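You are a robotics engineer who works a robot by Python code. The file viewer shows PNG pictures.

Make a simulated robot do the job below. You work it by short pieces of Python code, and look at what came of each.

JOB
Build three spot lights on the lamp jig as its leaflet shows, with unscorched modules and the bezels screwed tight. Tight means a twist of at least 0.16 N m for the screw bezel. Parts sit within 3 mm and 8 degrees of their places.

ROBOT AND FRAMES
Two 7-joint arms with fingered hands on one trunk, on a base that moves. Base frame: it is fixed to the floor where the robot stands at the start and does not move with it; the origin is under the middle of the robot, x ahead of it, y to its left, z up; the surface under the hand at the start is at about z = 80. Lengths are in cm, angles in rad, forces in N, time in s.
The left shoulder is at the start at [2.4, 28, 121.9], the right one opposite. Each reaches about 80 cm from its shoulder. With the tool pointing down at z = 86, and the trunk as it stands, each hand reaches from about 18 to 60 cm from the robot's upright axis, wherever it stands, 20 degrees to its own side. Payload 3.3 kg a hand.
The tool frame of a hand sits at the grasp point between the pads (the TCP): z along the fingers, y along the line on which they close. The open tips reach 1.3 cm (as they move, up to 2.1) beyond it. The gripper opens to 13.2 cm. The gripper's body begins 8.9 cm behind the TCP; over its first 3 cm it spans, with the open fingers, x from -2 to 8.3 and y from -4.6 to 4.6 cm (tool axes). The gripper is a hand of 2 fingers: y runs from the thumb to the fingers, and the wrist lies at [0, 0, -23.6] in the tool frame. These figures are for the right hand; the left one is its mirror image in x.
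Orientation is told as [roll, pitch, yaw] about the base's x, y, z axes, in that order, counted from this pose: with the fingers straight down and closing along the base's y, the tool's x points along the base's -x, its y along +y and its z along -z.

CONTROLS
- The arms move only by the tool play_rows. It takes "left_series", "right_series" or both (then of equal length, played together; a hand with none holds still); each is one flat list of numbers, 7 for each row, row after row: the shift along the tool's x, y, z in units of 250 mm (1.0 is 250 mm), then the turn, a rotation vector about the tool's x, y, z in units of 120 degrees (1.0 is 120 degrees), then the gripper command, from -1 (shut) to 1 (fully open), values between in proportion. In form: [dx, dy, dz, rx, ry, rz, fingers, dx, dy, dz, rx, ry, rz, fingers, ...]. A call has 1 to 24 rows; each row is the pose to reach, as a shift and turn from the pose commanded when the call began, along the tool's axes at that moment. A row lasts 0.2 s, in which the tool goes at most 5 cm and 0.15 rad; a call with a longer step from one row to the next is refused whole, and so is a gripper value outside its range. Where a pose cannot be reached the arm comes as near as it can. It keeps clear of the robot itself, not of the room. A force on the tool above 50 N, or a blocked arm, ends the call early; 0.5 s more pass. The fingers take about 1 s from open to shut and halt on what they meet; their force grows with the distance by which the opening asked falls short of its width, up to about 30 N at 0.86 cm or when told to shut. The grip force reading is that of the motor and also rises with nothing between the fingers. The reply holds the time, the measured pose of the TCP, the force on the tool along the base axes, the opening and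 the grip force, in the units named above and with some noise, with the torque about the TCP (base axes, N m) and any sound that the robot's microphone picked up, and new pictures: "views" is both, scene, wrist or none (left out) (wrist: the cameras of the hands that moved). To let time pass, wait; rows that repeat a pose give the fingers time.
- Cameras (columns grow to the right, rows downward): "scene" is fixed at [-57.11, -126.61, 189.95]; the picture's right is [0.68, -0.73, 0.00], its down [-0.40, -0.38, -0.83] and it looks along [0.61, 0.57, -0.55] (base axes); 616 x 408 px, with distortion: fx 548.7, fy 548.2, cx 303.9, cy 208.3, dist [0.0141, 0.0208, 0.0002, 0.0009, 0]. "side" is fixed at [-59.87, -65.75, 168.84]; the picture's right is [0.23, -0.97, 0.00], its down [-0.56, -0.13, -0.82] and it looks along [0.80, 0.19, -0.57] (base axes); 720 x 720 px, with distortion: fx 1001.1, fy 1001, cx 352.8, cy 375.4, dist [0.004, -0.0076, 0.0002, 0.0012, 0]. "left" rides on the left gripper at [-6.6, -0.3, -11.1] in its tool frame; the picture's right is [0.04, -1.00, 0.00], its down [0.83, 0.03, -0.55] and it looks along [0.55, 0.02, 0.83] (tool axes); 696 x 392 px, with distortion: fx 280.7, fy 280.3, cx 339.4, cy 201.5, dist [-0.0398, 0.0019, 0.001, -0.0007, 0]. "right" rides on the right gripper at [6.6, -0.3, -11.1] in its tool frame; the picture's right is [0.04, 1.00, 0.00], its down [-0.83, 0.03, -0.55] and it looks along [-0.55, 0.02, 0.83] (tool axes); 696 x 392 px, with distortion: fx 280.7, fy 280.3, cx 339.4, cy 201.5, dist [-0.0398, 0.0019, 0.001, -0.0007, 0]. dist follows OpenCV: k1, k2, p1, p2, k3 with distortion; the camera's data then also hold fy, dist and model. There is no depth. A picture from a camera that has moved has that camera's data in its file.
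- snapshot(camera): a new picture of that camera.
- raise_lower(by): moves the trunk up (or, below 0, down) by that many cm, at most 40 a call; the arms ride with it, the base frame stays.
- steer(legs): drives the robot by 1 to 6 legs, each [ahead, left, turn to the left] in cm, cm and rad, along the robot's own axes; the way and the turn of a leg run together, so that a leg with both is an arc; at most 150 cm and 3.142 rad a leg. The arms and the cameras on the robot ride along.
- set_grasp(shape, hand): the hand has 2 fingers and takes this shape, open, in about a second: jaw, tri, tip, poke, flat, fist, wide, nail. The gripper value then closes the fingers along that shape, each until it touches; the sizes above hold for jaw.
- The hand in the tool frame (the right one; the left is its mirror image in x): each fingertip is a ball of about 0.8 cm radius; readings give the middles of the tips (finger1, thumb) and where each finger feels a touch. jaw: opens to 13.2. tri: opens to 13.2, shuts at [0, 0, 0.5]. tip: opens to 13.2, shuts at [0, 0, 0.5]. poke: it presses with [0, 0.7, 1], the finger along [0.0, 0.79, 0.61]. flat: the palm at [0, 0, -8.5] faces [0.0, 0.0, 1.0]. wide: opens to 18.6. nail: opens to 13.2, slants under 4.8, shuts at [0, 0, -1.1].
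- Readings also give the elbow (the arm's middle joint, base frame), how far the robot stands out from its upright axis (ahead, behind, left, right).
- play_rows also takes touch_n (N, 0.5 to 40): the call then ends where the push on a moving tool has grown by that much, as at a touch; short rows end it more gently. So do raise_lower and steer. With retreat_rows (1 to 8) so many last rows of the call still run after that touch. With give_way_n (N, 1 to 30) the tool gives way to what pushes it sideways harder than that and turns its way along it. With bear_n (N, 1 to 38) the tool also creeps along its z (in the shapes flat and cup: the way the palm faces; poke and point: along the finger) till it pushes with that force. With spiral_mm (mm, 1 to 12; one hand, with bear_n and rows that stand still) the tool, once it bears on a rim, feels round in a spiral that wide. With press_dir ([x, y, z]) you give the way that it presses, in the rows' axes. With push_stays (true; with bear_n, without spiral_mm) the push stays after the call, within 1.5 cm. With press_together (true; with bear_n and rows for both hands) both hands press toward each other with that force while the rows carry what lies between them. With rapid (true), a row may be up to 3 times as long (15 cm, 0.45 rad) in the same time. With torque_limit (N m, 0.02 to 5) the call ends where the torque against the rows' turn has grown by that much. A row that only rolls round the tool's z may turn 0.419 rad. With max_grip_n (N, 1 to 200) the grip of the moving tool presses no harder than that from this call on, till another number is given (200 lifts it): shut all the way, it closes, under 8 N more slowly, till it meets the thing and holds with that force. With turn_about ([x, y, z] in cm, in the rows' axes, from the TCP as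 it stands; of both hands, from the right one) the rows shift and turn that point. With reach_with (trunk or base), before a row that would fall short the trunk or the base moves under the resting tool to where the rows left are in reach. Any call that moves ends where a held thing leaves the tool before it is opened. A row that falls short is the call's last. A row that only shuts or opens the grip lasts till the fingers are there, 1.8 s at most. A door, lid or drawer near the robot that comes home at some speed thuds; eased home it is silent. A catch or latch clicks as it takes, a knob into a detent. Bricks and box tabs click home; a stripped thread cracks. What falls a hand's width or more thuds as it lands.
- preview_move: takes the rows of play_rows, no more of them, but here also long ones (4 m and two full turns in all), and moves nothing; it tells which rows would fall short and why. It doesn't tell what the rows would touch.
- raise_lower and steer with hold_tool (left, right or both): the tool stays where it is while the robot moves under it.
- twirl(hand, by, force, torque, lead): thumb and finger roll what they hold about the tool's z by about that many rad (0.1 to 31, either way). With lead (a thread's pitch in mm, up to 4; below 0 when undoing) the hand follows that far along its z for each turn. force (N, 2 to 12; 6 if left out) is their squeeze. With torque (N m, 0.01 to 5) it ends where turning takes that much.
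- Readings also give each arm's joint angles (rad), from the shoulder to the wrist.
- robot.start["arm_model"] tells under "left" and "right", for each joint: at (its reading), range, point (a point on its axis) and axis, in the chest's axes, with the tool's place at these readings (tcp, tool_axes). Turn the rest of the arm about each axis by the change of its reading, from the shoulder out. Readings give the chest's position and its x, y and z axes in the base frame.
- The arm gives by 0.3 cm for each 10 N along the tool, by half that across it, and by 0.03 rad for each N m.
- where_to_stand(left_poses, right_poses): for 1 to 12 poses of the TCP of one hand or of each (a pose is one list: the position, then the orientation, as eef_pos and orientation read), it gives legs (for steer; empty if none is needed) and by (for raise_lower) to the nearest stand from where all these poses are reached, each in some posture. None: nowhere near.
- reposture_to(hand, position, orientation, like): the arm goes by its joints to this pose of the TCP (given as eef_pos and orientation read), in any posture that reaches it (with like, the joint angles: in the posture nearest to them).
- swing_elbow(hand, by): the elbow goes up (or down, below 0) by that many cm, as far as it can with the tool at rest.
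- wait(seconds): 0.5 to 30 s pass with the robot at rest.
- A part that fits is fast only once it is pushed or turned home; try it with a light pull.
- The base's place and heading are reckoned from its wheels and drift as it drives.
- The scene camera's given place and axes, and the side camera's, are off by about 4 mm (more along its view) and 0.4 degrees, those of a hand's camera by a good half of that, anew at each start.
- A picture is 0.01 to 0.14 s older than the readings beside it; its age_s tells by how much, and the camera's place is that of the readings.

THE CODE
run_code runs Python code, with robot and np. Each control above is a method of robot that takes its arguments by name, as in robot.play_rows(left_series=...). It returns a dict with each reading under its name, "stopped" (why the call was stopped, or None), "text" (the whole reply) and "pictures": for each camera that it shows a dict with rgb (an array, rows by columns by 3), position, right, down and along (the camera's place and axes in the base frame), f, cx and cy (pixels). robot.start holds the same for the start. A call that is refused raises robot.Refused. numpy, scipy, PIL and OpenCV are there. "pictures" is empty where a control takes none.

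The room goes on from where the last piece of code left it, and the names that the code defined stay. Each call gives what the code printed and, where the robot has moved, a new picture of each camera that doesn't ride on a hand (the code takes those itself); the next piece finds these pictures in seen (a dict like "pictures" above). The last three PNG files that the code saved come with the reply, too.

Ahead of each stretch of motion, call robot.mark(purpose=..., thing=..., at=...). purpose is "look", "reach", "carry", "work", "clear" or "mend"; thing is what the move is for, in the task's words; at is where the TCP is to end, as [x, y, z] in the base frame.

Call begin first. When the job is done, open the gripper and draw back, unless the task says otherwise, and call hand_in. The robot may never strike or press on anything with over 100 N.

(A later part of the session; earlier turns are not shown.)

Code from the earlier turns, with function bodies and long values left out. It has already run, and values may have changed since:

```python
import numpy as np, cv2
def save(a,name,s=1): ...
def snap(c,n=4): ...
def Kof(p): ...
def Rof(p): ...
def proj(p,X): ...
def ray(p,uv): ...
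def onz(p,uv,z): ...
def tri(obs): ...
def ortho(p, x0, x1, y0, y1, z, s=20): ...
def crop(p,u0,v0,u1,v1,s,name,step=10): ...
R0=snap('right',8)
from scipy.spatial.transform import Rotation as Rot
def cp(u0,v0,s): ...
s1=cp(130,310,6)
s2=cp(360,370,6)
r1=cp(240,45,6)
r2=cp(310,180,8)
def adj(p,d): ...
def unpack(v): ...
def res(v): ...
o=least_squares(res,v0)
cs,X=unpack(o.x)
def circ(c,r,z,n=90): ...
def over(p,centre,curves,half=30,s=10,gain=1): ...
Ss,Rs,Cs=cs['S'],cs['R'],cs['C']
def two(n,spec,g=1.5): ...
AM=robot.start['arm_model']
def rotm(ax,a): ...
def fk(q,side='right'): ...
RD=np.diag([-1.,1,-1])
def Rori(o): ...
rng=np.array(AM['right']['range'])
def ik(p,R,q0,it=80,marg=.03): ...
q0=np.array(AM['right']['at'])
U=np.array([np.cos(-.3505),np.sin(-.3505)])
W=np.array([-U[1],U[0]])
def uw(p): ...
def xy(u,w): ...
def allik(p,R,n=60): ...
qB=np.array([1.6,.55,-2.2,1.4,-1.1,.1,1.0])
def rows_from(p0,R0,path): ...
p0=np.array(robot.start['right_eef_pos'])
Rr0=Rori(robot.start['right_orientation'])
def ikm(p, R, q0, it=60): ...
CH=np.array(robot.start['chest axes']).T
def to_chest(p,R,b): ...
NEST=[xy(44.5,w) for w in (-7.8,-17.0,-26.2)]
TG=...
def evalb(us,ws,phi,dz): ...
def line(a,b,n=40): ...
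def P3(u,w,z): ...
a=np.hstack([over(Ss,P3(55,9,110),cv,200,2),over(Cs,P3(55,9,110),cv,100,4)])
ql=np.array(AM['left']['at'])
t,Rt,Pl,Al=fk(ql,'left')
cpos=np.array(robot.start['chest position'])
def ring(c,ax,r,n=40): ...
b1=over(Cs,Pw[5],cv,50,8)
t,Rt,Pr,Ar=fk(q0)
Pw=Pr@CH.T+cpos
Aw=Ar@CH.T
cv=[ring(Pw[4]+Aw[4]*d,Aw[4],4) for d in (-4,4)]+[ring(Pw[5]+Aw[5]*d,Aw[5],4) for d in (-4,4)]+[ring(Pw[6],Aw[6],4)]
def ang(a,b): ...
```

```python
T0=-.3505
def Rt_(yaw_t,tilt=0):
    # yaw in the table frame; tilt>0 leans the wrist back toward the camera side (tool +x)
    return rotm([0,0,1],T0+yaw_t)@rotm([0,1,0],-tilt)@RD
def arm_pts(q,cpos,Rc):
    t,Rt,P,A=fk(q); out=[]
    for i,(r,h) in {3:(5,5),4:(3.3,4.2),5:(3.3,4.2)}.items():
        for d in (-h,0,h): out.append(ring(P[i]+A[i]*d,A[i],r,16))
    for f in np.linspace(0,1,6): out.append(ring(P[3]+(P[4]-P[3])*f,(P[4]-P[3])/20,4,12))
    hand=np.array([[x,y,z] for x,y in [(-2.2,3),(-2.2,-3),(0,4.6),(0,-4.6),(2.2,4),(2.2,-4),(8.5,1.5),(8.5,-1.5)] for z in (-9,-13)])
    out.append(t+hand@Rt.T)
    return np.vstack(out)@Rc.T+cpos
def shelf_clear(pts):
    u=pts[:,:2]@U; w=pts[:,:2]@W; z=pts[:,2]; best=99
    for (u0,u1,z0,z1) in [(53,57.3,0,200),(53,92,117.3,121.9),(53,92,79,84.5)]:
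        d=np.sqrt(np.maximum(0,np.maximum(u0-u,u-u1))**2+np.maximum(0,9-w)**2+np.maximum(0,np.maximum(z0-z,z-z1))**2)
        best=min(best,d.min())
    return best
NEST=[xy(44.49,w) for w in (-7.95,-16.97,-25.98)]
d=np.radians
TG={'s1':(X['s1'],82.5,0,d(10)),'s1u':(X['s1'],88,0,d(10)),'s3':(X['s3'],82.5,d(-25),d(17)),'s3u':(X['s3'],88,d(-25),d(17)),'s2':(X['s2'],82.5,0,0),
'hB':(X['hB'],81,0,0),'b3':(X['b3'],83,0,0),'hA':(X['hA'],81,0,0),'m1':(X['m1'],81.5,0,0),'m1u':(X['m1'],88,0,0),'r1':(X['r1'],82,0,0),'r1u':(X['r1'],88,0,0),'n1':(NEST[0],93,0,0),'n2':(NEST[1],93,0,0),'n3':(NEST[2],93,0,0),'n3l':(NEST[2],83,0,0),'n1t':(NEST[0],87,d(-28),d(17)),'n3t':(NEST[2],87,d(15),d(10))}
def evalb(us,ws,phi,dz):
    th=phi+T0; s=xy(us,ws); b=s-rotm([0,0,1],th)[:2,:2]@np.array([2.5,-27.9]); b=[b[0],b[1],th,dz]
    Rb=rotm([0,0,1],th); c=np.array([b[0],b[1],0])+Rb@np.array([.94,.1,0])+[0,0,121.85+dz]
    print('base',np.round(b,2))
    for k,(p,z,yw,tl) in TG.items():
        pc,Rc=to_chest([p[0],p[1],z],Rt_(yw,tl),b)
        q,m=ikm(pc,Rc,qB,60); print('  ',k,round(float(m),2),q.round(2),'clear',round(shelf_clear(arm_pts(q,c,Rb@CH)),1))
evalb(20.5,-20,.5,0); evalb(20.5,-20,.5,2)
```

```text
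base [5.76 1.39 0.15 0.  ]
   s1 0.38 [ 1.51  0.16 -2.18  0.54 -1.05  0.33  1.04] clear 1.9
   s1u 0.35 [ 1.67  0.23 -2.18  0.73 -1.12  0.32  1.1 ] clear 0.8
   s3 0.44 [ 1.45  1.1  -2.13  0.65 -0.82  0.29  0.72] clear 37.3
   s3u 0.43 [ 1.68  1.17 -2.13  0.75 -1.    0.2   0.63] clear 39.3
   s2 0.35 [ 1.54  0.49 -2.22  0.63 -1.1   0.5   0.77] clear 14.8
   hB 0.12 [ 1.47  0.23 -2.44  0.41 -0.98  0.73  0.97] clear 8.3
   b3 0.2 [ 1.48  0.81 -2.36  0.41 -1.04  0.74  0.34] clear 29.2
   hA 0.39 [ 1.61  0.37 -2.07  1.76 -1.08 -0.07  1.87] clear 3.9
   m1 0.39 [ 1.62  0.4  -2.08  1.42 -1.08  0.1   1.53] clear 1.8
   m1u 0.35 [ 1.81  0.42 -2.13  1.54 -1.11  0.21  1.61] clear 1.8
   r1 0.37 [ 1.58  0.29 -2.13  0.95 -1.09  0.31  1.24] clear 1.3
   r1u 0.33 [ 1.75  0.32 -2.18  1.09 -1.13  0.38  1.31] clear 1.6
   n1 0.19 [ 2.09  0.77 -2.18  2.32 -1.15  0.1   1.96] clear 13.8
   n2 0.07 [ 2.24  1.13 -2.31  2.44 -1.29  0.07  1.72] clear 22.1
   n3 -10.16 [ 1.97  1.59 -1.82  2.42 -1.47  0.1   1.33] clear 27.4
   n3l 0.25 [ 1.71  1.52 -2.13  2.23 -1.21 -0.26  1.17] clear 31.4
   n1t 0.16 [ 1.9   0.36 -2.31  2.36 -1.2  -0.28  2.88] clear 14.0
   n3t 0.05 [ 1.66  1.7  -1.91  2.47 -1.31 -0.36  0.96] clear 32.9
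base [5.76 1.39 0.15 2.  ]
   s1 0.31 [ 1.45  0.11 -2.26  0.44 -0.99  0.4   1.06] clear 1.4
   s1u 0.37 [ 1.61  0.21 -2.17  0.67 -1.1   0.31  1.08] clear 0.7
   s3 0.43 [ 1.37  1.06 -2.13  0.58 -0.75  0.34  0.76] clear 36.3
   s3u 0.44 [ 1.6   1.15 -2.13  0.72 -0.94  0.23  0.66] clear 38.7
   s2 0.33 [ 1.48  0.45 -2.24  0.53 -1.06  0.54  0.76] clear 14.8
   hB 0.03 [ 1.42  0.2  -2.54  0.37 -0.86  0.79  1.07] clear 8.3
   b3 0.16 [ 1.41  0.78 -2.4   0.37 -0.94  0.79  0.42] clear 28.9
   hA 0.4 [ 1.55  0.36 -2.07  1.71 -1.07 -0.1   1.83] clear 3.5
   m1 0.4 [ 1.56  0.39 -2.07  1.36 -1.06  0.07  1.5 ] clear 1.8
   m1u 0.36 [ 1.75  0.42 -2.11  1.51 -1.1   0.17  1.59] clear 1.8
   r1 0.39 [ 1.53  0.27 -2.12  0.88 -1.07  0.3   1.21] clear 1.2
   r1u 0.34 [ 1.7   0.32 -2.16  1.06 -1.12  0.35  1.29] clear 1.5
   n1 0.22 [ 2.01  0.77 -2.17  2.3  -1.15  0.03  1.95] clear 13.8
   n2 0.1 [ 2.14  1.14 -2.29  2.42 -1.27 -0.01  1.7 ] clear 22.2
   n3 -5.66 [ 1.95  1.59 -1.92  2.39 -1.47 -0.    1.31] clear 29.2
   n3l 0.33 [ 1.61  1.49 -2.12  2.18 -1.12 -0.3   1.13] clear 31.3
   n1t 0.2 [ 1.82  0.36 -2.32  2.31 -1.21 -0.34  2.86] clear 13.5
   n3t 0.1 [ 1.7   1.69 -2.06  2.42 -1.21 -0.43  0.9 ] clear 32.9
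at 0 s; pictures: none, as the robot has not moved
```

```python
TG={'s1':(X['s1'],82.5,d(20),d(13)),'s1u':(X['s1'],87,d(20),d(13)),'s3':(X['s3'],82.5,d(-20),d(13)),'s3u':(X['s3'],87,d(-20),d(13)),'s2':(X['s2'],82.5,0,0),
'hB':(X['hB'],81,d(20),d(6)),'b3':(X['b3'],83,0,0),'b3u':(X['b3'],88,0,0),'hA':(X['hA'],81,0,0),'m1':(X['m1'],81.5,0,0),'r1':(X['r1'],82,0,0),'r1u':(X['r1'],88,0,0),'n1':(NEST[0],92,0,0),'n2':(NEST[1],92,0,0),'n3':(NEST[2],92,0,0),'n3m':(NEST[2],89,0,0),'n3l':(NEST[2],83,0,0),'n1t':(NEST[0],87,d(-23),d(13)),'n2t':(NEST[1],87,d(35),d(13)),'n2t2':(NEST[1],87,d(-23),d(13)),'n1t2':(NEST[0],87,d(35),d(13))}
evalb(20,-24,.4,1); evalb(19.5,-25,.4,2)
```

```text
base [ 6.67 -1.67  0.05  1.  ]
   s1 0.3 [ 1.47 -0.02 -2.27  0.43 -0.92  0.4   0.77] clear 2.9
   s1u 0.41 [ 1.59  0.06 -2.16  0.62 -1.02  0.32  0.77] clear 3.3
   s3 0.38 [ 1.42  0.85 -2.19  0.47 -0.85  0.45  0.67] clear 37.3
   s3u 0.41 [ 1.59  0.93 -2.16  0.61 -0.99  0.35  0.61] clear 39.2
   s2 0.11 [ 1.48  0.2  -2.46  0.41 -0.98  0.74  0.9 ] clear 15.0
   hB 0.33 [ 1.46  0.13 -2.24  0.49 -0.98  0.46  0.63] clear 9.2
   b3 0.25 [ 1.48  0.65 -2.32  0.45 -1.05  0.66  0.41] clear 31.6
   b3u 0.28 [ 1.64  0.72 -2.28  0.59 -1.18  0.57  0.37] clear 33.4
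   hA 0.38 [ 1.57  0.14 -2.06  1.56 -1.08 -0.02  1.82] clear 4.3
   m1 0.38 [ 1.57  0.15 -2.08  1.2  -1.08  0.16  1.49] clear 1.8
   r1 0.32 [ 1.5  -0.04 -2.24  0.56 -1.09  0.5   1.16] clear 0.6
   r1u 0.32 [ 1.68  0.04 -2.21  0.8  -1.14  0.49  1.24] clear 1.1
   n1 0.33 [ 1.97  0.53 -2.11  2.19 -1.11  0.08  1.99] clear 13.8
   n2 0.15 [ 2.04  0.86 -2.2   2.36 -1.17  0.01  1.81] clear 22.1
   n3 0.11 [ 2.19  1.25 -2.32  2.4  -1.32 -0.01  1.48] clear 31.5
   n3m 0.16 [ 2.01  1.25 -2.26  2.35 -1.27 -0.11  1.43] clear 31.6
   n3l 0.3 [ 1.66  1.23 -2.15  2.22 -1.14 -0.28  1.32] clear 31.6
   n1t 0.3 [ 1.86  0.26 -2.23  2.21 -1.15 -0.23  2.66] clear 14.4
   n2t 0.05 [ 1.77  1.   -2.17  2.46 -1.1  -0.49  1.13] clear 25.5
   n2t2 0.09 [ 1.85  0.59 -2.3   2.42 -1.2  -0.4   2.54] clear 19.8
   n1t2 0.19 [ 1.77  0.58 -2.14  2.33 -1.09 -0.42  1.44] clear 17.4
base [ 5.85 -2.43  0.05  2.  ]
   s1 -1.95 [ 1.42 -0.11 -2.57  0.32 -0.71  0.65  1.01] clear 3.4
   s1u 0.24 [ 1.54 -0.05 -2.33  0.43 -0.95  0.49  0.8 ] clear 2.7
   s3 0.32 [ 1.38  0.79 -2.24  0.4  -0.8   0.51  0.73] clear 36.7
   s3u 0.4 [ 1.55  0.88 -2.17  0.56 -0.96  0.38  0.63] clear 39.0
   s2 -4.11 [ 1.45  0.14 -2.57  0.36 -0.8   0.88  1.08] clear 14.7
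   hB 0.07 [ 1.41  0.03 -2.5   0.36 -0.82  0.67  0.79] clear 9.0
   b3 0.15 [ 1.44  0.59 -2.41  0.39 -0.96  0.76  0.5 ] clear 31.3
   b3u 0.25 [ 1.59  0.66 -2.32  0.5  -1.16  0.64  0.38] clear 32.6
   hA 0.38 [ 1.54  0.11 -2.05  1.47 -1.08 -0.01  1.78] clear 4.2
   m1 0.39 [ 1.53  0.1  -2.08  1.08 -1.08  0.18  1.44] clear 1.8
   r1 0.08 [ 1.46 -0.14 -2.49  0.43 -0.95  0.71  1.27] clear 1.0
   r1u 0.29 [ 1.62 -0.06 -2.28  0.61 -1.14  0.58  1.19] clear 0.6
   n1 0.36 [ 1.93  0.5  -2.11  2.13 -1.1   0.06  1.97] clear 13.8
   n2 0.2 [ 1.99  0.83 -2.19  2.31 -1.16 -0.01  1.8 ] clear 22.1
   n3 0.15 [ 2.11  1.2  -2.29  2.36 -1.28 -0.04  1.49] clear 31.4
   n3m 0.2 [ 1.93  1.2  -2.23  2.31 -1.24 -0.14  1.44] clear 31.6
   n3l 0.34 [ 1.62  1.18 -2.14  2.17 -1.11 -0.29  1.33] clear 31.6
   n1t 0.32 [ 1.82  0.24 -2.22  2.14 -1.14 -0.23  2.63] clear 14.3
   n2t 0.1 [ 1.72  0.96 -2.15  2.41 -1.08 -0.5   1.12] clear 25.5
   n2t2 0.15 [ 1.81  0.56 -2.28  2.36 -1.2  -0.4   2.52] clear 19.8
   n1t2 0.25 [ 1.73  0.55 -2.13  2.27 -1.08 -0.43  1.41] clear 17.4
at 0 s; pictures: none, as the robot has not moved
```

```python
b0=[-.15,-.14,0,0]
cpos0=np.array(robot.start['chest position'])
for tgt,yw in [((38,-33,99),-.25),((40,-40,99),-.5),((33,-36,101),-.3)]:
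    pc,Rc=to_chest(tgt,Rori([0,0,yw]),b0); qT,m=ikm(pc,Rc,qB); print(tgt,qT.round(2),m)
    for f in np.linspace(0,1,9):
        q=q0+(qT-q0)*f; t,Rt,P,A=fk(q); pts=arm_pts(q,cpos0,CH)
        print('  ',(CH@t+cpos0).round(0),(CH@Rt[:,2]).round(2),'elbow',(CH@P[3]+cpos0).round(0),round(shelf_clear(pts),1))
```

```text
(38, -33, 99) [ 2.25  0.71 -2.27  1.88 -1.2   0.39  1.32] 0.26734413873821294
   [ 30. -37. 104.] [ 0. -0. -1.] elbow [ 13. -47. 142.] 30.8
   [ 30. -43. 104.] [ 0.12  0.12 -0.99] elbow [  6. -52. 139.] 37.6
   [ 29. -44. 102.] [ 0.2   0.28 -0.94] elbow [  2. -55. 133.] 40.5
   [ 29. -41.  99.] [ 0.22  0.46 -0.86] elbow [  2. -57. 127.] 39.2
   [ 31. -35.  96.] [ 0.16  0.59 -0.79] elbow [  5. -57. 122.] 34.5
   [ 32. -29.  95.] [ 0.04  0.63 -0.77] elbow [ 11. -56. 120.] 28.8
   [ 33. -26.  95.] [-0.06  0.54 -0.84] elbow [ 17. -53. 122.] 24.5
   [ 35. -27.  96.] [-0.09  0.32 -0.94] elbow [ 21. -50. 127.] 22.6
   [ 38. -33.  99.] [ 0.  0. -1.] elbow [ 22. -45. 135.] 23.3
(40, -40, 99) [ 2.24  0.8  -2.33  1.66 -1.26  0.41  1.26] 0.2014922376725794
   [ 30. -37. 104.] [ 0. -0. -1.] elbow [ 13. -47. 142.] 30.8
   [ 30. -44. 105.] [ 0.12  0.1  -0.99] elbow [  6. -51. 139.] 38.0
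   [ 29. -46. 102.] [ 0.2   0.25 -0.95] elbow [  2. -55. 134.] 41.9
   [ 29. -44.  98.] [ 0.23  0.41 -0.88] elbow [  1. -57. 127.] 41.8
   [ 31. -39.  95.] [ 0.18  0.54 -0.82] elbow [  4. -57. 122.] 38.0
   [ 33. -34.  93.] [ 0.08  0.59 -0.81] elbow [ 10. -56. 120.] 32.6
   [ 34. -32.  93.] [-0.03  0.51 -0.86] elbow [ 16. -54. 122.] 28.1
   [ 37. -34.  94.] [-0.06  0.31 -0.95] elbow [ 20. -51. 127.] 26.3
   [ 40. -40.  99.] [ 0.  0. -1.] elbow [ 21. -47. 133.] 27.6
(33, -36, 101) [ 2.42  0.88 -2.33  2.09 -1.27  0.4   1.38] 0.19924202274797764
   [ 30. -37. 104.] [ 0. -0. -1.] elbow [ 13. -47. 142.] 30.8
   [ 29. -43. 105.] [ 0.11  0.09 -0.99] elbow [  5. -51. 139.] 37.9
   [ 27. -44. 103.] [ 0.19  0.25 -0.95] elbow [  1. -55. 134.] 41.0
   [ 28. -41. 100.] [ 0.21  0.42 -0.89] elbow [  0. -57. 128.] 40.0
   [ 29. -35.  98.] [ 0.16  0.55 -0.82] elbow [  3. -57. 123.] 36.1
   [ 30. -30.  97.] [ 0.06  0.59 -0.81] elbow [  9. -57. 121.] 31.4
   [ 30. -28.  97.] [-0.04  0.5  -0.86] elbow [ 14. -55. 123.] 28.1
   [ 31. -30.  98.] [-0.06  0.3  -0.95] elbow [ 17. -52. 129.] 27.1
   [ 33. -36. 101.] [ 0.  0. -1.] elbow [ 17. -49. 136.] 28.4
at 0 s; pictures: none, as the robot has not moved
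```

```python
ST={}
def upd(r,show=False):
    ST.update({k:v for k,v in r.items() if k not in('pictures','text')})
    if show: print(r['text'])
    return r
def brief(r):
    print('t',r.get('clock'),'stop',r.get('stopped'),'p',r['right_eef_pos'],'o',r['right_orientation'],'F',r['right_force'],'T',r['right_torque'],'w',r['right_grip_width'],'gf',r['right_grasp_force'],'\n  q',r['right_joint angles'],'tips',r['right_fingertips'])
robot.mark(purpose='reach',thing='heat sink',at=[60.7,-35.4,82.5])
r=upd(robot.steer(legs=[[6.9,-1.7,0.05]]),True)
bx,by,bh=r['robot x, y, heading']
tgt=[47,-34.5,97]; ori=[0,0,T0+d(20)]
pc,Rc=to_chest(tgt,Rori(ori),[bx,by,bh,0]); qT,m=ikm(pc,Rc,qB); print(qT.round(2),m)
if r['stopped'] is None:
    r=upd(robot.reposture_to(hand='right',position=tgt,orientation=[float(v) for v in ori],like=[float(v) for v in qT]),True)
    R1=snap('right',6); save(R1['rgb'],'a.png',2)
```

```text
clock: 1.8
left_eef_pos: [50.84, 28.42, 108.54]
left_orientation: [0.0, 0.001, 0.049]
left_force: [-0.4, -0.4, -0.2]
left_torque: [0.0, 0.02, 0.01]
left_grip_width: 13.2
left_grasp_force: 0.0
left_shape: jaw
left_fingertips: [[-0.04, 7.47, 0.54], [-0.03, -7.5, 0.52]]
left_joint angles: [2.253, 0.367, -2.155, 1.293, -1.463, 0.668, -2.361]
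left_elbow: [30.45, 35.49, 137.97]
right_eef_pos: [38.98, -37.16, 103.4]
right_orientation: [0.002, 0.004, 0.049]
right_force: [1.2, -0.3, 0.9]
right_torque: [0.03, 0.01, 0.01]
right_grip_width: 13.18
right_grasp_force: 0.0
right_shape: jaw
right_fingertips: [[0.0, 7.42, 0.43], [0.01, -7.42, 0.42]]
right_joint angles: [-0.333, 2.407, 0.365, 2.22, -0.956, 0.517, 1.127]
right_elbow: [21.94, -47.74, 141.88]
trunk travel left (down, up): [-50.0, 26.1]
robot x, y, heading: [6.78, -1.56, 0.048]
stands out: [54.6, 30.0, 43.8, 54.3]
chest position: [7.66, -1.69, 121.69]
chest axes: [[0.9986, 0.0484, -0.023], [-0.0484, 0.9988, 0.0006], [0.023, 0.0005, 0.9997]]
[ 2.18  0.76 -2.27  1.84 -1.2   0.34  1.04] 0.2615928409464554
Traceback (most recent call last):
  File "code16", line 15, in <module>
    r=upd(robot.reposture_to(hand='right',position=tgt,orientation=[float(v) for v in ori],like=[float(v) for v in qT]),True)
          ~~~~~~~~~~~~~~~~~~^^^^^^^^^^^^^^^^^^^^^^^^^^^^^^^^^^^^^^^^^^^^^^^^^^^^^^^^^^^^^^^^^^^^^^^^^^^^^^^^^^^^^^^^^^^
Refused: it found no way there; nothing moved
at 2 s; pictures: scene, side
```

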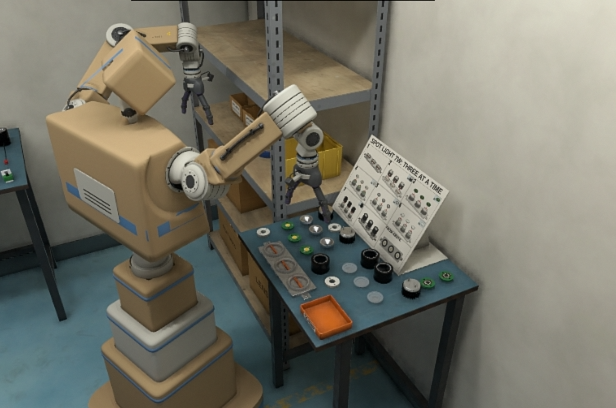

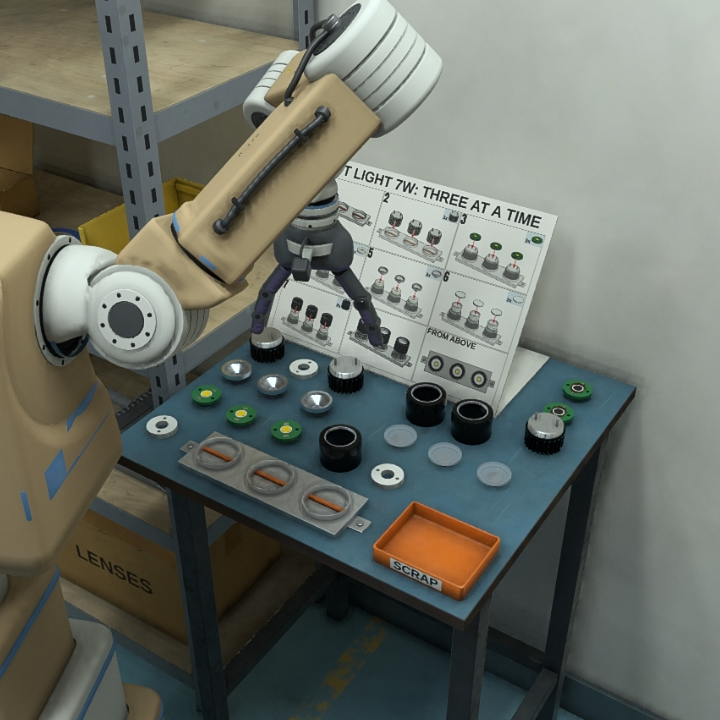

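```python
def snapR(n=6):
    ims=[];ps=[];Rs_=[]
    for i in range(n):
        r=robot.snapshot(camera='right'); p=r['pictures']['right']; ims.append(p['rgb'].astype(np.float32)); ps.append(p['position']); Rs_.append(Rof(p))
    p=dict(p); p['rgb']=np.clip(np.mean(ims,0)+.5,0,255).astype(np.uint8); p['position']=np.mean(ps,0)
    Rm=Rot.from_matrix(np.array(Rs_)).mean().as_matrix(); p['right'],p['down'],p['along']=Rm
    p['sd']=np.std(ps,0); p['keys']=list(r.keys())
    return p
R1=snapR(); print(R1['sd'],R1['keys']); save(R1['rgb'],'a.png',2)
S1=snap('side',6); C1=snap('scene',6)
qn=np.array(ST['right_joint angles']); cpos=np.array(ST['chest position']); CHn=np.array(ST['chest axes']).T
for tgt,yw in [((47,-34.5,97),0),((47,-34.5,101),0),((42,-36,101),0),((42,-36,103),0),((45,-30,102),0),((40,-37,103.4),0.05),((47,-34.5,94),0)]:
    pc=CHn.T@(np.array(tgt)-cpos); Rc=CHn.T@Rori([0,0,yw]); qT,m=ikm(pc,Rc,qB)
    path=np.array([CHn@fk(qn+(qT-qn)*f)[0]+cpos for f in np.linspace(0,1,21)])
    print(tgt,qT.round(2),round(m,2),'dip',round(min(path[0,2],path[-1,2])-path[:,2].min(),1))
```

```text
[0.00000000e+00 0.00000000e+00 1.42108547e-14] ['stopped', 'text', 'taken', 'pictures']
(47, -34.5, 97) [ 2.19  0.75 -2.27  1.84 -1.2   0.34  1.05] 0.26 dip 3.9
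(47, -34.5, 101) [ 2.31  0.72 -2.31  1.83 -1.23  0.45  1.03] 0.24 dip 5.2
(42, -36, 101) [ 2.42  0.87 -2.33  2.07 -1.27  0.4   1.12] 0.2 dip 4.0
(42, -36, 103) [ 2.49  0.85 -2.34  2.06 -1.28  0.47  1.11] 0.19 dip 4.8
(45, -30, 102) [ 2.35  0.65 -2.26  1.95 -1.18  0.47  1.24] 0.28 dip 3.9
(40, -37, 103.4) [ 2.56  0.91 -2.36  2.14 -1.31  0.47  1.06] 0.16 dip 4.7
(47, -34.5, 94) [ 2.09  0.76 -2.24  1.83 -1.18  0.26  1.04] 0.28 dip 3.1
at 2 s; pictures: a.png
```

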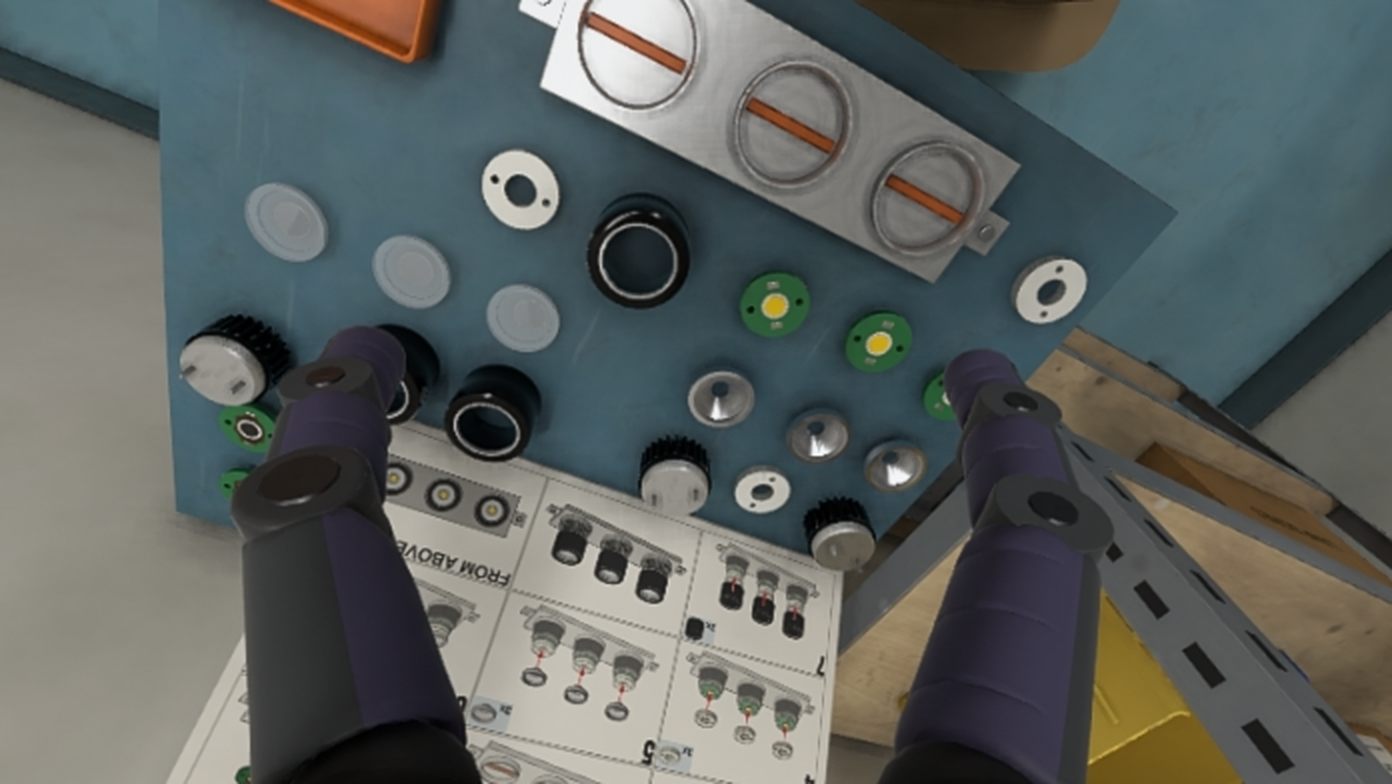

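```python
cands=[]
for tgt in [(x,y,z) for x in (42,46,50) for y in (-22,-27,-32) for z in (96,99,102)]:
    pc=CHn.T@(np.array(tgt)-cpos); Rc=CHn.T@Rori([0,0,0]); qT,m=ikm(pc,Rc,qB)
    F=[fk(qn+(qT-qn)*f) for f in np.linspace(0,1,21)]
    path=np.array([CHn@f[0]+cpos for f in F])
    tips=np.array([CHn@(f[0]+f[1]@np.array([0,s*8,1.3]))+cpos for f in F for s in (-1,1)])
    cl=min(shelf_clear(np.vstack([arm_pts(qn+(qT-qn)*f,cpos,CHn),tips])) for f in (.6,.7,.8,.9,1))
    cands.append((round(min(path[0,2],path[-1,2])-path[:,2].min(),1),tgt,round(tips[:,2].min(),1),round(cl,1),qT))
cands.sort(key=lambda c:c[0])
for c in cands: print(c[:4],c[4].round(2))
```

```text
(np.float64(1.0), (42, -22, 96), np.float64(90.6), np.float64(11.1)) [ 2.13  0.48 -2.12  2.08 -1.11  0.28  1.58]
(np.float64(1.3), (42, -22, 99), np.float64(92.4), np.float64(11.1)) [ 2.22  0.48 -2.12  2.08 -1.11  0.37  1.58]
(np.float64(1.5), (42, -27, 96), np.float64(89.7), np.float64(13.7)) [ 2.16  0.64 -2.17  2.11 -1.14  0.26  1.44]
(np.float64(1.8), (42, -22, 102), np.float64(94.0), np.float64(11.1)) [ 2.31  0.48 -2.12  2.07 -1.11  0.47  1.57]
(np.float64(1.8), (46, -22, 96), np.float64(89.4), np.float64(8.1)) [ 2.1   0.44 -2.14  1.88 -1.11  0.34  1.43]
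(np.float64(1.9), (42, -27, 99), np.float64(91.7), np.float64(13.7)) [ 2.26  0.63 -2.18  2.12 -1.14  0.36  1.44]
(np.float64(2.1), (42, -32, 96), np.float64(89.0), np.float64(15.5)) [ 2.2   0.79 -2.24  2.11 -1.18  0.26  1.28]
(np.float64(2.2), (46, -22, 99), np.float64(91.2), np.float64(8.1)) [ 2.19  0.43 -2.15  1.88 -1.11  0.42  1.43]
(np.float64(2.3), (46, -27, 96), np.float64(88.6), np.float64(10.9)) [ 2.12  0.58 -2.19  1.91 -1.14  0.32  1.31]
(np.float64(2.5), (42, -27, 102), np.float64(93.3), np.float64(13.7)) [ 2.36  0.62 -2.2   2.1  -1.15  0.46  1.43]
(np.float64(2.7), (42, -32, 99), np.float64(90.9), np.float64(15.4)) [ 2.31  0.78 -2.26  2.11 -1.2   0.35  1.28]
(np.float64(2.8), (46, -22, 102), np.float64(92.8), np.float64(8.1)) [ 2.28  0.42 -2.17  1.87 -1.12  0.51  1.42]
(np.float64(2.9), (46, -27, 99), np.float64(90.5), np.float64(10.9)) [ 2.22  0.57 -2.21  1.91 -1.15  0.4   1.31]
(np.float64(3.0), (46, -32, 96), np.float64(87.9), np.float64(13.2)) [ 2.15  0.71 -2.24  1.91 -1.18  0.3   1.16]
(np.float64(3.0), (50, -22, 96), np.float64(87.8), np.float64(5.1)) [ 2.06  0.37 -2.17  1.65 -1.12  0.4   1.29]
(np.float64(3.5), (42, -32, 102), np.float64(92.5), np.float64(15.3)) [ 2.41  0.76 -2.27  2.1  -1.21  0.45  1.27]
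(np.float64(3.6), (46, -27, 102), np.float64(92.1), np.float64(10.8)) [ 2.31  0.55 -2.23  1.9  -1.16  0.49  1.3 ]
(np.float64(3.6), (50, -22, 99), np.float64(89.6), np.float64(5.1)) [ 2.15  0.36 -2.19  1.65 -1.13  0.48  1.29]
(np.float64(3.6), (50, -27, 96), np.float64(87.1), np.float64(8.2)) [ 2.08  0.5  -2.21  1.69 -1.14  0.38  1.17]
(np.float64(3.7), (46, -32, 99), np.float64(89.7), np.float64(13.0)) [ 2.25  0.7  -2.26  1.91 -1.19  0.39  1.16]
(np.float64(4.2), (50, -32, 96), np.float64(86.5), np.float64(11.1)) [ 2.1   0.63 -2.24  1.68 -1.17  0.37  1.04]
(np.float64(4.3), (50, -27, 99), np.float64(88.9), np.float64(8.1)) [ 2.17  0.49 -2.23  1.69 -1.15  0.46  1.17]
(np.float64(4.4), (50, -22, 102), np.float64(91.2), np.float64(5.1)) [ 2.23  0.34 -2.21  1.64 -1.13  0.57  1.28]
(np.float64(4.7), (46, -32, 102), np.float64(91.3), np.float64(12.9)) [ 2.35  0.68 -2.29  1.89 -1.21  0.48  1.14]
(np.float64(5.2), (50, -27, 102), np.float64(90.5), np.float64(8.1)) [ 2.25  0.47 -2.25  1.67 -1.17  0.54  1.16]
(np.float64(5.2), (50, -32, 99), np.float64(88.2), np.float64(10.8)) [ 2.19  0.61 -2.27  1.68 -1.19  0.44  1.03]
(np.float64(6.3), (50, -32, 102), np.float64(89.7), np.float64(10.7)) [ 2.27  0.58 -2.3   1.66 -1.21  0.52  1.02]
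at 2 s; pictures: none, as the robot has not moved
```

```python
done=False
for want in [(46,-27,96),(42,-27,99),(42,-27,96),(46,-22,96),(42,-22,99),(42,-22,96)]:
    c=[c for c in cands if c[1]==want][0]
    try:
        r=upd(robot.reposture_to(hand='right',position=[float(v) for v in want],orientation=[0.,0.,0.],like=[float(v) for v in c[4]]),True); done=True; break
    except robot.Refused as e: print(want,e)
if done:
    R2=snapR(); save(R2['rgb'],'a.png',2)
```

```text
(46, -27, 96) it found no way there; nothing moved
(42, -27, 99) it found no way there; nothing moved
(42, -27, 96) it found no way there; nothing moved
(46, -22, 96) it found no way there; nothing moved
(42, -22, 99) it found no way there; nothing moved
(42, -22, 96) it found no way there; nothing moved
at 2 s; pictures: scene, side
```

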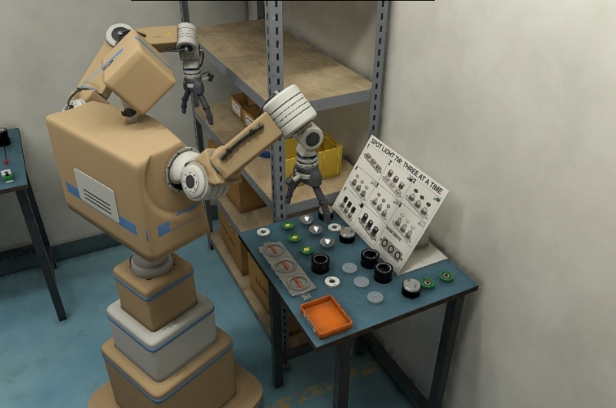

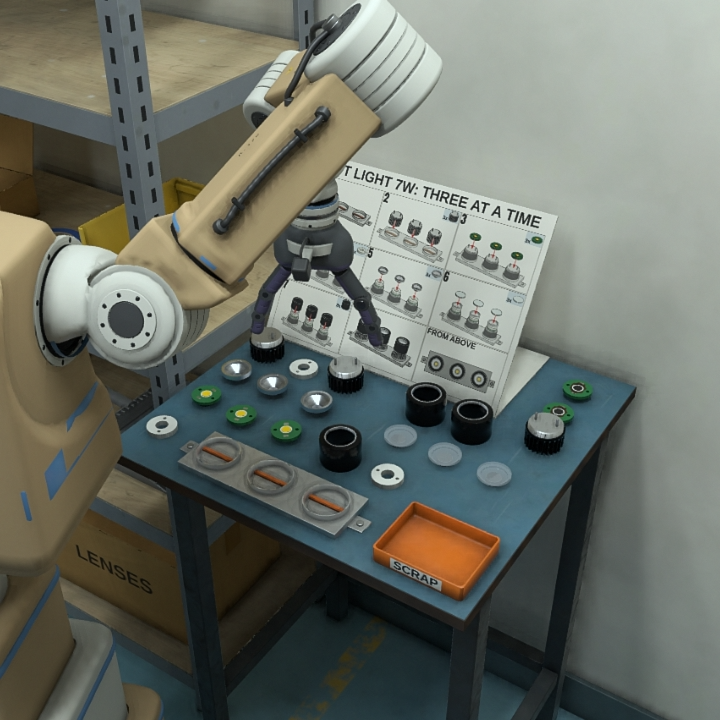

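```python
def cur(): return np.array(ST['right_eef_pos'],float),Rori(ST['right_orientation'])
def prev(path):
    p0,R0_=cur(); t=robot.preview_move(right_series=rows_from(p0,R0_,path))['text']; return t
for want in [(46,-27,96),(42,-22,99)]:
    c=[c for c in cands if c[1]==want][0]; qT=c[4]
    path=[]
    for f in np.linspace(0,1,17)[1:]:
        t,Rt,_,_=fk(qn+(qT-qn)*f); path.append((CHn@t+cpos,CHn@Rt,1))
    path+=[((55,-33,90),Rori([0,0,0]),1),((60,-35,83),Rori([0,0,0]),1)]
    print(want,prev(path))
print(prev([((55,-33,90),Rori([0,0,0]),1),((60,-35,83),Rori([0,0,0]),1)]))
```

```text
(46, -27, 96) every row is in reach
right fingertips at the last pose, as now bent (base frame): [[60.0, -27.6, 82.7], [60.0, -42.4, 82.7]]
(42, -22, 99) every row is in reach
right fingertips at the last pose, as now bent (base frame): [[60.0, -27.6, 82.7], [60.0, -42.4, 82.7]]
right hand would fall short: row 1, 2 (row 1: joint 1, 2 at its end (1 is at the shoulder); short by 2.9 cm and 0.0 rad; another posture of the arm reaches the last pose; with reach_with the robot looks for a place from which the rows are in reach)
right fingertips at the last pose, as now bent (base frame): [[60.0, -27.6, 82.7], [60.0, -42.4, 82.7]]
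at 2 s; pictures: scene, side
```

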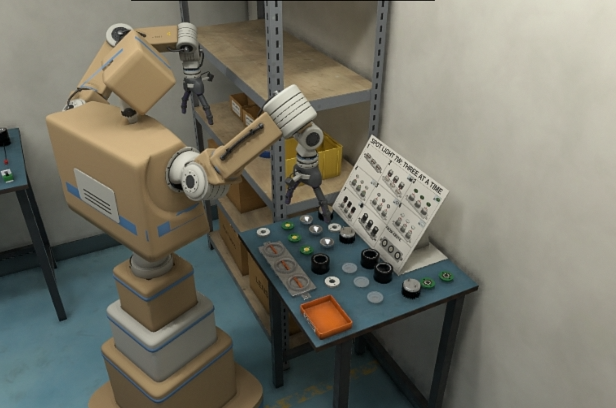

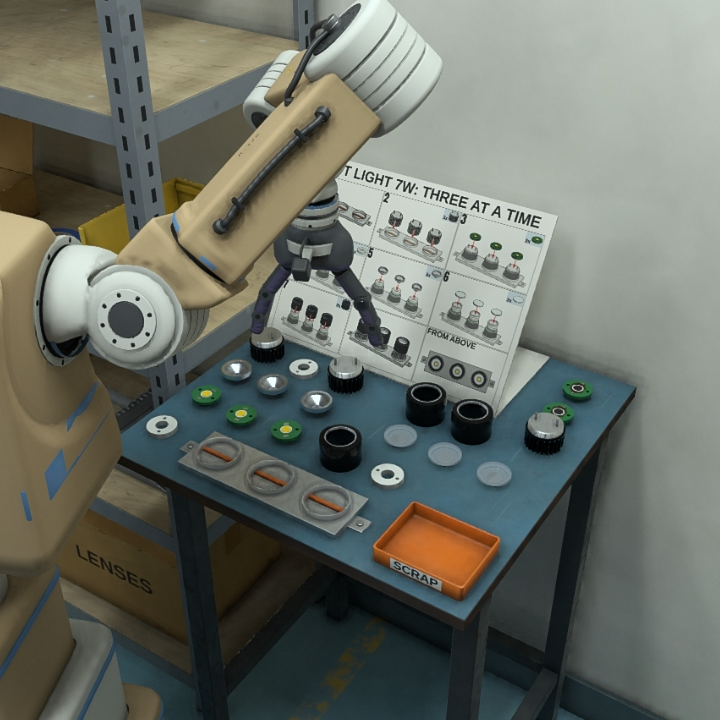

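```python
from scipy.spatial.transform import Slerp
from scipy.ndimage import gaussian_filter1d
GC=[1.0]; WMAX=[13.2]
def gw(w): return float(np.clip(2*w/WMAX[0]-1,-1,1))
def plan(keys,g=None,v=3.6,wv=.125,rnd=1.5,gspan=(0,.7),start=None,nmin=2,ramp=1.6):
    p0,R0_=cur() if start is None else start
    Ps=[p0]+[np.array(k[0],float) for k in keys]; Rr=[R0_]+[k[1] for k in keys]
    dP=[];dR=[]
    for i in range(len(keys)):
        a=np.linalg.norm(Rot.from_matrix(Rr[i].T@Rr[i+1]).as_rotvec())
        n=max(2,int(max(np.linalg.norm(Ps[i+1]-Ps[i]),a*v/wv*.5)/.1))
        f=np.linspace(0,1,n+1)[(1 if i else 0):]
        dP.append(Ps[i]+np.outer(f,Ps[i+1]-Ps[i])); dR.append(Slerp([0,1],Rot.from_matrix([Rr[i],Rr[i+1]]))(f).as_quat())
    dP=np.vstack(dP); dQ=np.vstack(dR)
    for i in range(1,len(dQ)):
        if dQ[i]@dQ[i-1]<0: dQ[i]*=-1
    if rnd>0 and len(keys)>1:
        Y=np.c_[dP,dQ]; m=min(len(Y)-1,int(rnd*40))
        Yp=np.vstack([2*Y[0]-Y[m:0:-1],Y,2*Y[-1]-Y[-2:-m-2:-1]])
        Y2=gaussian_filter1d(Yp,rnd*10,axis=0,mode='nearest')[m:-m]; Y2[0]=Y[0]; Y2[-1]=Y[-1]
        dP=Y2[:,:3]; dQ=Y2[:,3:]
    RR=Rot.from_quat(dQ)
    ds=np.maximum(np.linalg.norm(np.diff(dP,axis=0),axis=1)/v,(RR[:-1].inv()*RR[1:]).magnitude()/wv)+1e-9
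    s=np.r_[0,np.cumsum(ds)]; N=max(nmin,int(np.ceil(s[-1]+min(ramp,s[-1]))))
    tt=np.linspace(0,N,N*20+1); ra=min(ramp,N/2); vel=np.minimum(1,np.minimum(tt,N-tt)/ra); cs_=np.cumsum(vel); cs_=(cs_-cs_[0])/(cs_[-1]-cs_[0])
    sk=cs_[20::20]*s[-1]; sk=np.minimum(sk,s[-1])
    Pk=np.stack([np.interp(sk,s,dP[:,j]) for j in range(3)],1); Rk=Slerp(s,RR)(sk).as_matrix()
    g=GC[0] if g is None else g
    fg=np.clip((np.arange(1,N+1)/N-gspan[0])/(gspan[1]-gspan[0]),0,1)
    return [(Pk[i],Rk[i],float(GC[0]+(g-GC[0])*fg[i])) for i in range(N)]
def play(path,**kw):
    for i in range(0,len(path),24):
        p0,R0_=cur(); part=path[i:i+24]
        r=upd(robot.play_rows(right_series=rows_from(p0,R0_,part),**kw)); GC[0]=part[-1][2]
        extra=[l for l in r['text'].split('\n') if not l.startswith(('left_','right_eef','right_ori','right_force','right_torque','right_grip_w','right_grasp','right_shape','right_joint','right_elbow','right_fingertips','trunk','robot x','stands','chest','clock'))]
        if extra: print('  >>',extra)
        if r['stopped']: break
    brief(r); return r
def move(keys,g=None,kw={},**k): return play(plan(keys,g,**k),**kw)
c=[c for c in cands if c[1]==(46,-27,96)][0]; qT=c[4]
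keys=[]
for f in np.linspace(0,1,17)[1:]:
    t,Rt,_,_=fk(qn+(qT-qn)*f); keys.append((CHn@t+cpos,CHn@Rt))
keys+=[((53,-32,93),Rt_(d(30)))]
path=plan(keys,gw(7.2),rnd=.6,wv=.13); print(len(path))
t=prev(path+[((60,-35,83),Rt_(d(30)),0)]); print(t)
if t.startswith('every') and len(path)<=24:
    r=play(path); R2=snapR(); save(R2['rgb'],'a.png',2)
```

```text
22
every row is in reach
right fingertips at the last pose, as now bent (base frame): [[58.8, -27.7, 82.7], [61.3, -42.3, 82.7]]
  >> ["right joints allow a turn about the tool's z of: [2.269, -3.84]"]
t 7.4 stop None p [53.17, -31.77, 93.19] o [-0.002, -0.005, 0.172] F [0.1, -0.4, -0.5] T [-0.01, -0.01, -0.03] w 7.28 gf 0.0 
  q [1.929, 0.6, -2.112, 1.492, -1.243, 0.295, 0.744] tips [[-0.01, 4.36, 0.48], [-0.04, -4.5, 0.47]]
at 7 s; pictures: scene, side, a.png
```

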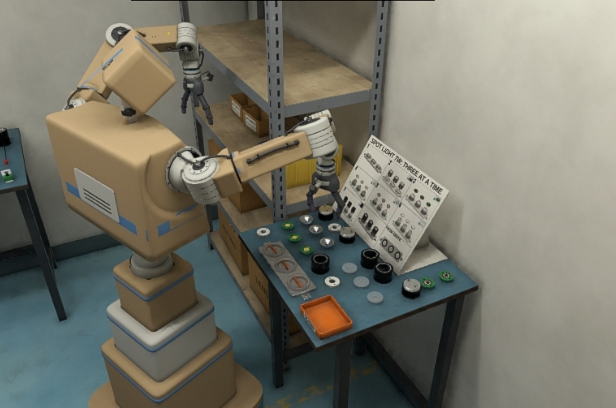

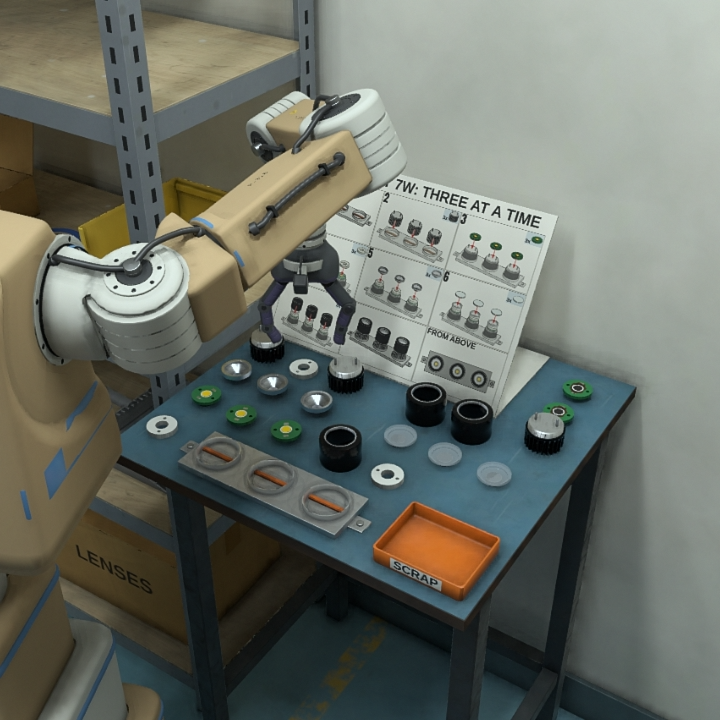

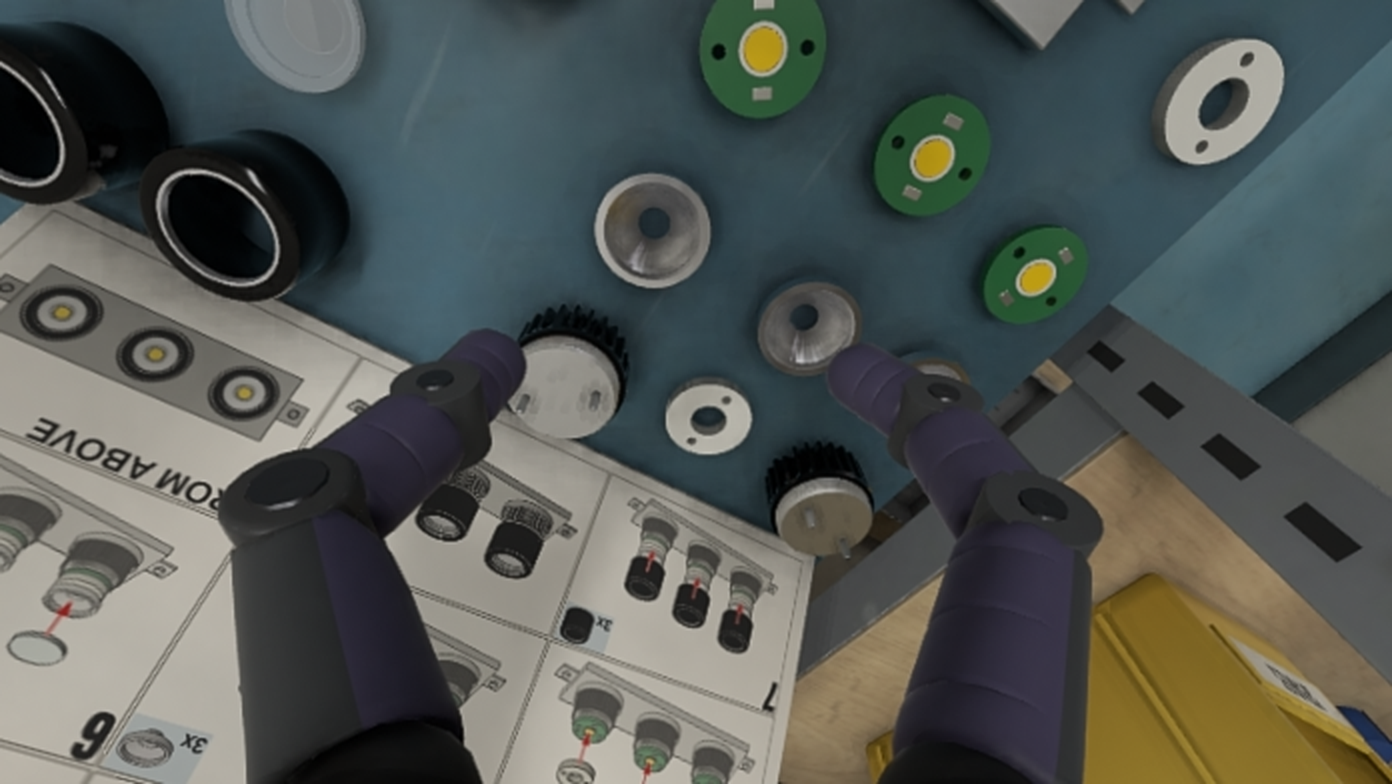

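```python
for p,pos,ori in [(R0,[30.39,-37.27,103.44],[-0.001,0.004,0.0]),(R1,[38.98,-37.16,103.4],[0.002,0.004,0.049]),(R2,ST['right_eef_pos'],ST['right_orientation'])]:
    Rt=Rori(ori); print((Rt.T@(p['position']-pos)).round(3),(Rof(p)@Rt).round(4).tolist())
r=robot.snapshot(camera='right'); print(r['text'],r['taken'])
print(ST['right_eef_pos'],ST['right_orientation'],ST['chest position'],ST['robot x, y, heading'])
t,Rt,_,_=fk(np.array(ST['right_joint angles'])); print(np.array(ST['chest axes']).T@t+ST['chest position'])
import os; print(os.listdir('.'))
```

```text
[  6.594  -0.031 -10.914] [[0.0397, 0.9992, -0.0022], [-0.8317, 0.0318, -0.5543], [-0.5537, 0.0239, 0.8323]]
[  6.607  -0.287 -11.104] [[0.0401, 0.9992, 0.0008], [-0.8314, 0.0338, -0.5546], [-0.5542, 0.0216, 0.8321]]
[  6.761  -0.29  -11.113] [[0.0424, 0.9991, -0.0006], [-0.8331, 0.035, -0.5521], [-0.5515, 0.0239, 0.8338]]
taken 
[53.17, -31.77, 93.19] [-0.002, -0.005, 0.172] [7.83, -1.52, 121.82] [6.77, -1.55, 0.048]
[ 52.86611047 -31.80317623  93.37587533]
['table.png', 'now.json', '.link', 'leaf.png', '.new', 'a.png', '.mark', 'c.png', '.shown', 'right0.png', 'printed.txt', 'pics', 'b.png']
at 7 s; pictures: none, as the robot has not moved
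```

```python
print(ST['left_eef_pos'],ST['left_orientation'])
def patch(p,c,h,s=40):
    g=(np.arange(-int(h*s),int(h*s)+1))/s; DX,DY=np.meshgrid(g,g,indexing='ij')
    uv=proj(p,np.stack([c[0]+DX,c[1]+DY,np.full_like(DX,c[2])],-1)).astype(np.float32)
    H,Wd=p['rgb'].shape[:2]
    ok=(uv[...,0]>1)&(uv[...,0]<Wd-2)&(uv[...,1]>1)&(uv[...,1]<H-2)
    return cv2.remap(p['rgb'].astype(np.float32),uv[...,0],uv[...,1],cv2.INTER_CUBIC),DX,DY,ok
def blob(p,c,kind,rad,search=.3):
    c=np.array(c,float)
    for it in range(5):
        rr=rad+(search if it<2 else .12)
        a,DX,DY,ok=patch(p,c,rr+.15); R=np.hypot(DX,DY)
        if not ok.all(): return None
        if kind=='yellow': f=a[...,0]           # LED with its white ring is bright in red against green
        else: f=-a[...,1]
        bg=np.median(f[(R>rr)&(R<rr+.1)]); pk=np.percentile(f[R<rr],97)
        if pk-bg<12: return None
        wgt=np.clip(((f-bg)/(pk-bg)-.3)/.35,0,1)*(R<rr)
        c[:2]+=[(wgt*DX).sum()/wgt.sum(),(wgt*DY).sum()/wgt.sum()]
    return c,np.sqrt(wgt.sum()/np.pi)/40
ANG={'m1':-13,'m2':11,'m3':35.3,'hA':-63.3,'hB':87,'hC':-1.1,'m4':None,'m5':None}
def holes(c,a_deg,z,sep=1.55):
    v=rotm([0,0,1],T0+d(a_deg))[:2,:2]@np.array([0,sep]); return [np.r_[c[:2]+v,z],np.r_[c[:2]-v,z]]
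LM={}
for n in ['m1','m2','m3']:
    LM[n+'L']=np.r_[X[n][:2],81.08]; LM[n+'a'],LM[n+'b']=holes(X[n],ANG[n],80.98)
for n in ['hA','hB','hC']:
    LM[n+'a'],LM[n+'b']=holes(X[n],ANG[n],80.52)
def detect(p,LMs,skip=()):
    out={}
    for k,c in LMs.items():
        if k[:2] in skip: continue
        b=blob(p,c,'yellow',.85) if k.endswith('L') else blob(p,c,'dark',.2,.28)
        if b is None: continue
        exp=.82 if k.endswith('L') else .2
        if abs(b[1]-exp)>.1: continue
        out[k]=(proj(p,b[0]),b[0]-c,b[1])
    return out
DET={}
for nm,p,sk in [('R0',Rs,('hA',)),('R1',R1,('m1',)),('R2',R2,()),('S',adj(S1,o.x[6:12]),()),('C',adj(C1,o.x[:6]),())]:
    DET[nm]=detect(p,LM,sk); print(nm,{k:(v[1][:2].round(2).tolist(),round(v[2],2)) for k,v in DET[nm].items()})
```

```text
[50.88, 28.45, 108.52] [0.0, 0.001, 0.049]
R0 {'m1L': ([-0.0, 0.01], np.float32(0.85)), 'm1a': ([0.05, 0.04], np.float32(0.21)), 'm1b': ([0.05, 0.06], np.float32(0.22)), 'm2L': ([0.0, -0.0], np.float32(0.85)), 'm2a': ([0.06, 0.03], np.float32(0.23)), 'm2b': ([0.06, 0.01], np.float32(0.22)), 'm3L': ([0.02, 0.01], np.float32(0.86)), 'm3a': ([0.04, 0.04], np.float32(0.22)), 'm3b': ([0.04, 0.03], np.float32(0.23)), 'hBa': ([0.06, -0.04], np.float32(0.23)), 'hBb': ([0.06, 0.06], np.float32(0.23)), 'hCa': ([0.04, 0.02], np.float32(0.22)), 'hCb': ([0.04, 0.0], np.float32(0.22))}
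R1 {'m2L': ([-0.03, -0.04], np.float32(0.86)), 'm2a': ([0.0, -0.02], np.float32(0.23)), 'm2b': ([0.02, -0.03], np.float32(0.22)), 'm3L': ([-0.01, -0.08], np.float32(0.86)), 'm3a': ([-0.01, -0.06], np.float32(0.22)), 'm3b': ([0.01, -0.08], np.float32(0.22)), 'hAa': ([-0.06, 0.05], np.float32(0.22)), 'hAb': ([-0.1, 0.05], np.float32(0.22)), 'hBa': ([0.11, -0.1], np.float32(0.23)), 'hBb': ([0.17, 0.01], np.float32(0.23)), 'hCa': ([-0.03, -0.16], np.float32(0.22)), 'hCb': ([-0.0, -0.19], np.float32(0.23))}
R2 {'m1L': ([-0.15, 0.15], np.float32(0.87)), 'm1a': ([-0.14, 0.22], np.float32(0.23)), 'm1b': ([-0.14, 0.18], np.float32(0.24)), 'm2L': ([-0.16, 0.08], np.float32(0.86)), 'm2a': ([-0.17, 0.12], np.float32(0.23)), 'm2b': ([-0.15, 0.08], np.float32(0.24)), 'm3a': ([-0.15, 0.04], np.float32(0.24)), 'm3b': ([-0.14, -0.01], np.float32(0.25)), 'hAa': ([-0.25, 0.21], np.float32(0.24)), 'hAb': ([-0.3, 0.2], np.float32(0.24)), 'hBa': ([0.02, 0.03], np.float32(0.23)), 'hBb': ([0.09, 0.11], np.float32(0.23))}
S {'m1L': ([-0.08, -0.04], np.float32(0.84)), 'm1a': ([-0.03, -0.01], np.float32(0.23)), 'm1b': ([0.02, -0.01], np.float32(0.22)), 'm2L': ([-0.07, -0.03], np.float32(0.87)), 'm2a': ([-0.01, -0.01], np.float32(0.23)), 'm2b': ([0.02, -0.01], np.float32(0.23)), 'm3L': ([-0.04, -0.01], np.float32(0.87)), 'm3a': ([0.03, 0.0], np.float32(0.22)), 'm3b': ([-0.01, 0.01], np.float32(0.23)), 'hAa': ([-0.06, -0.03], np.float32(0.22)), 'hAb': ([-0.02, -0.01], np.float32(0.21)), 'hBa': ([-0.02, -0.02], np.float32(0.24)), 'hBb': ([-0.03, 0.01], np.float32(0.23)), 'hCa': ([-0.01, 0.01], np.float32(0.21)), 'hCb': ([-0.01, -0.0], np.float32(0.22))}
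C {'m1L': ([-0.04, -0.02], np.float32(0.73)), 'm2L': ([-0.0, -0.03], np.float32(0.76)), 'm2a': ([-0.01, 0.0], np.float32(0.24)), 'm2b': ([0.1, 0.06], np.float32(0.24)), 'm3L': ([-0.01, 0.01], np.float32(0.8)), 'hAa': ([0.92, 0.37], np.float32(0.18)), 'hBa': ([-0.19, -0.2], np.float32(0.24)), 'hBb': ([0.36, 0.2], np.float32(0.24)), 'hCa': ([-0.12, -0.12], np.float32(0.25)), 'hCb': ([-0.11, -0.06], np.float32(0.22))}
at 7 s; pictures: none, as the robot has not moved
```

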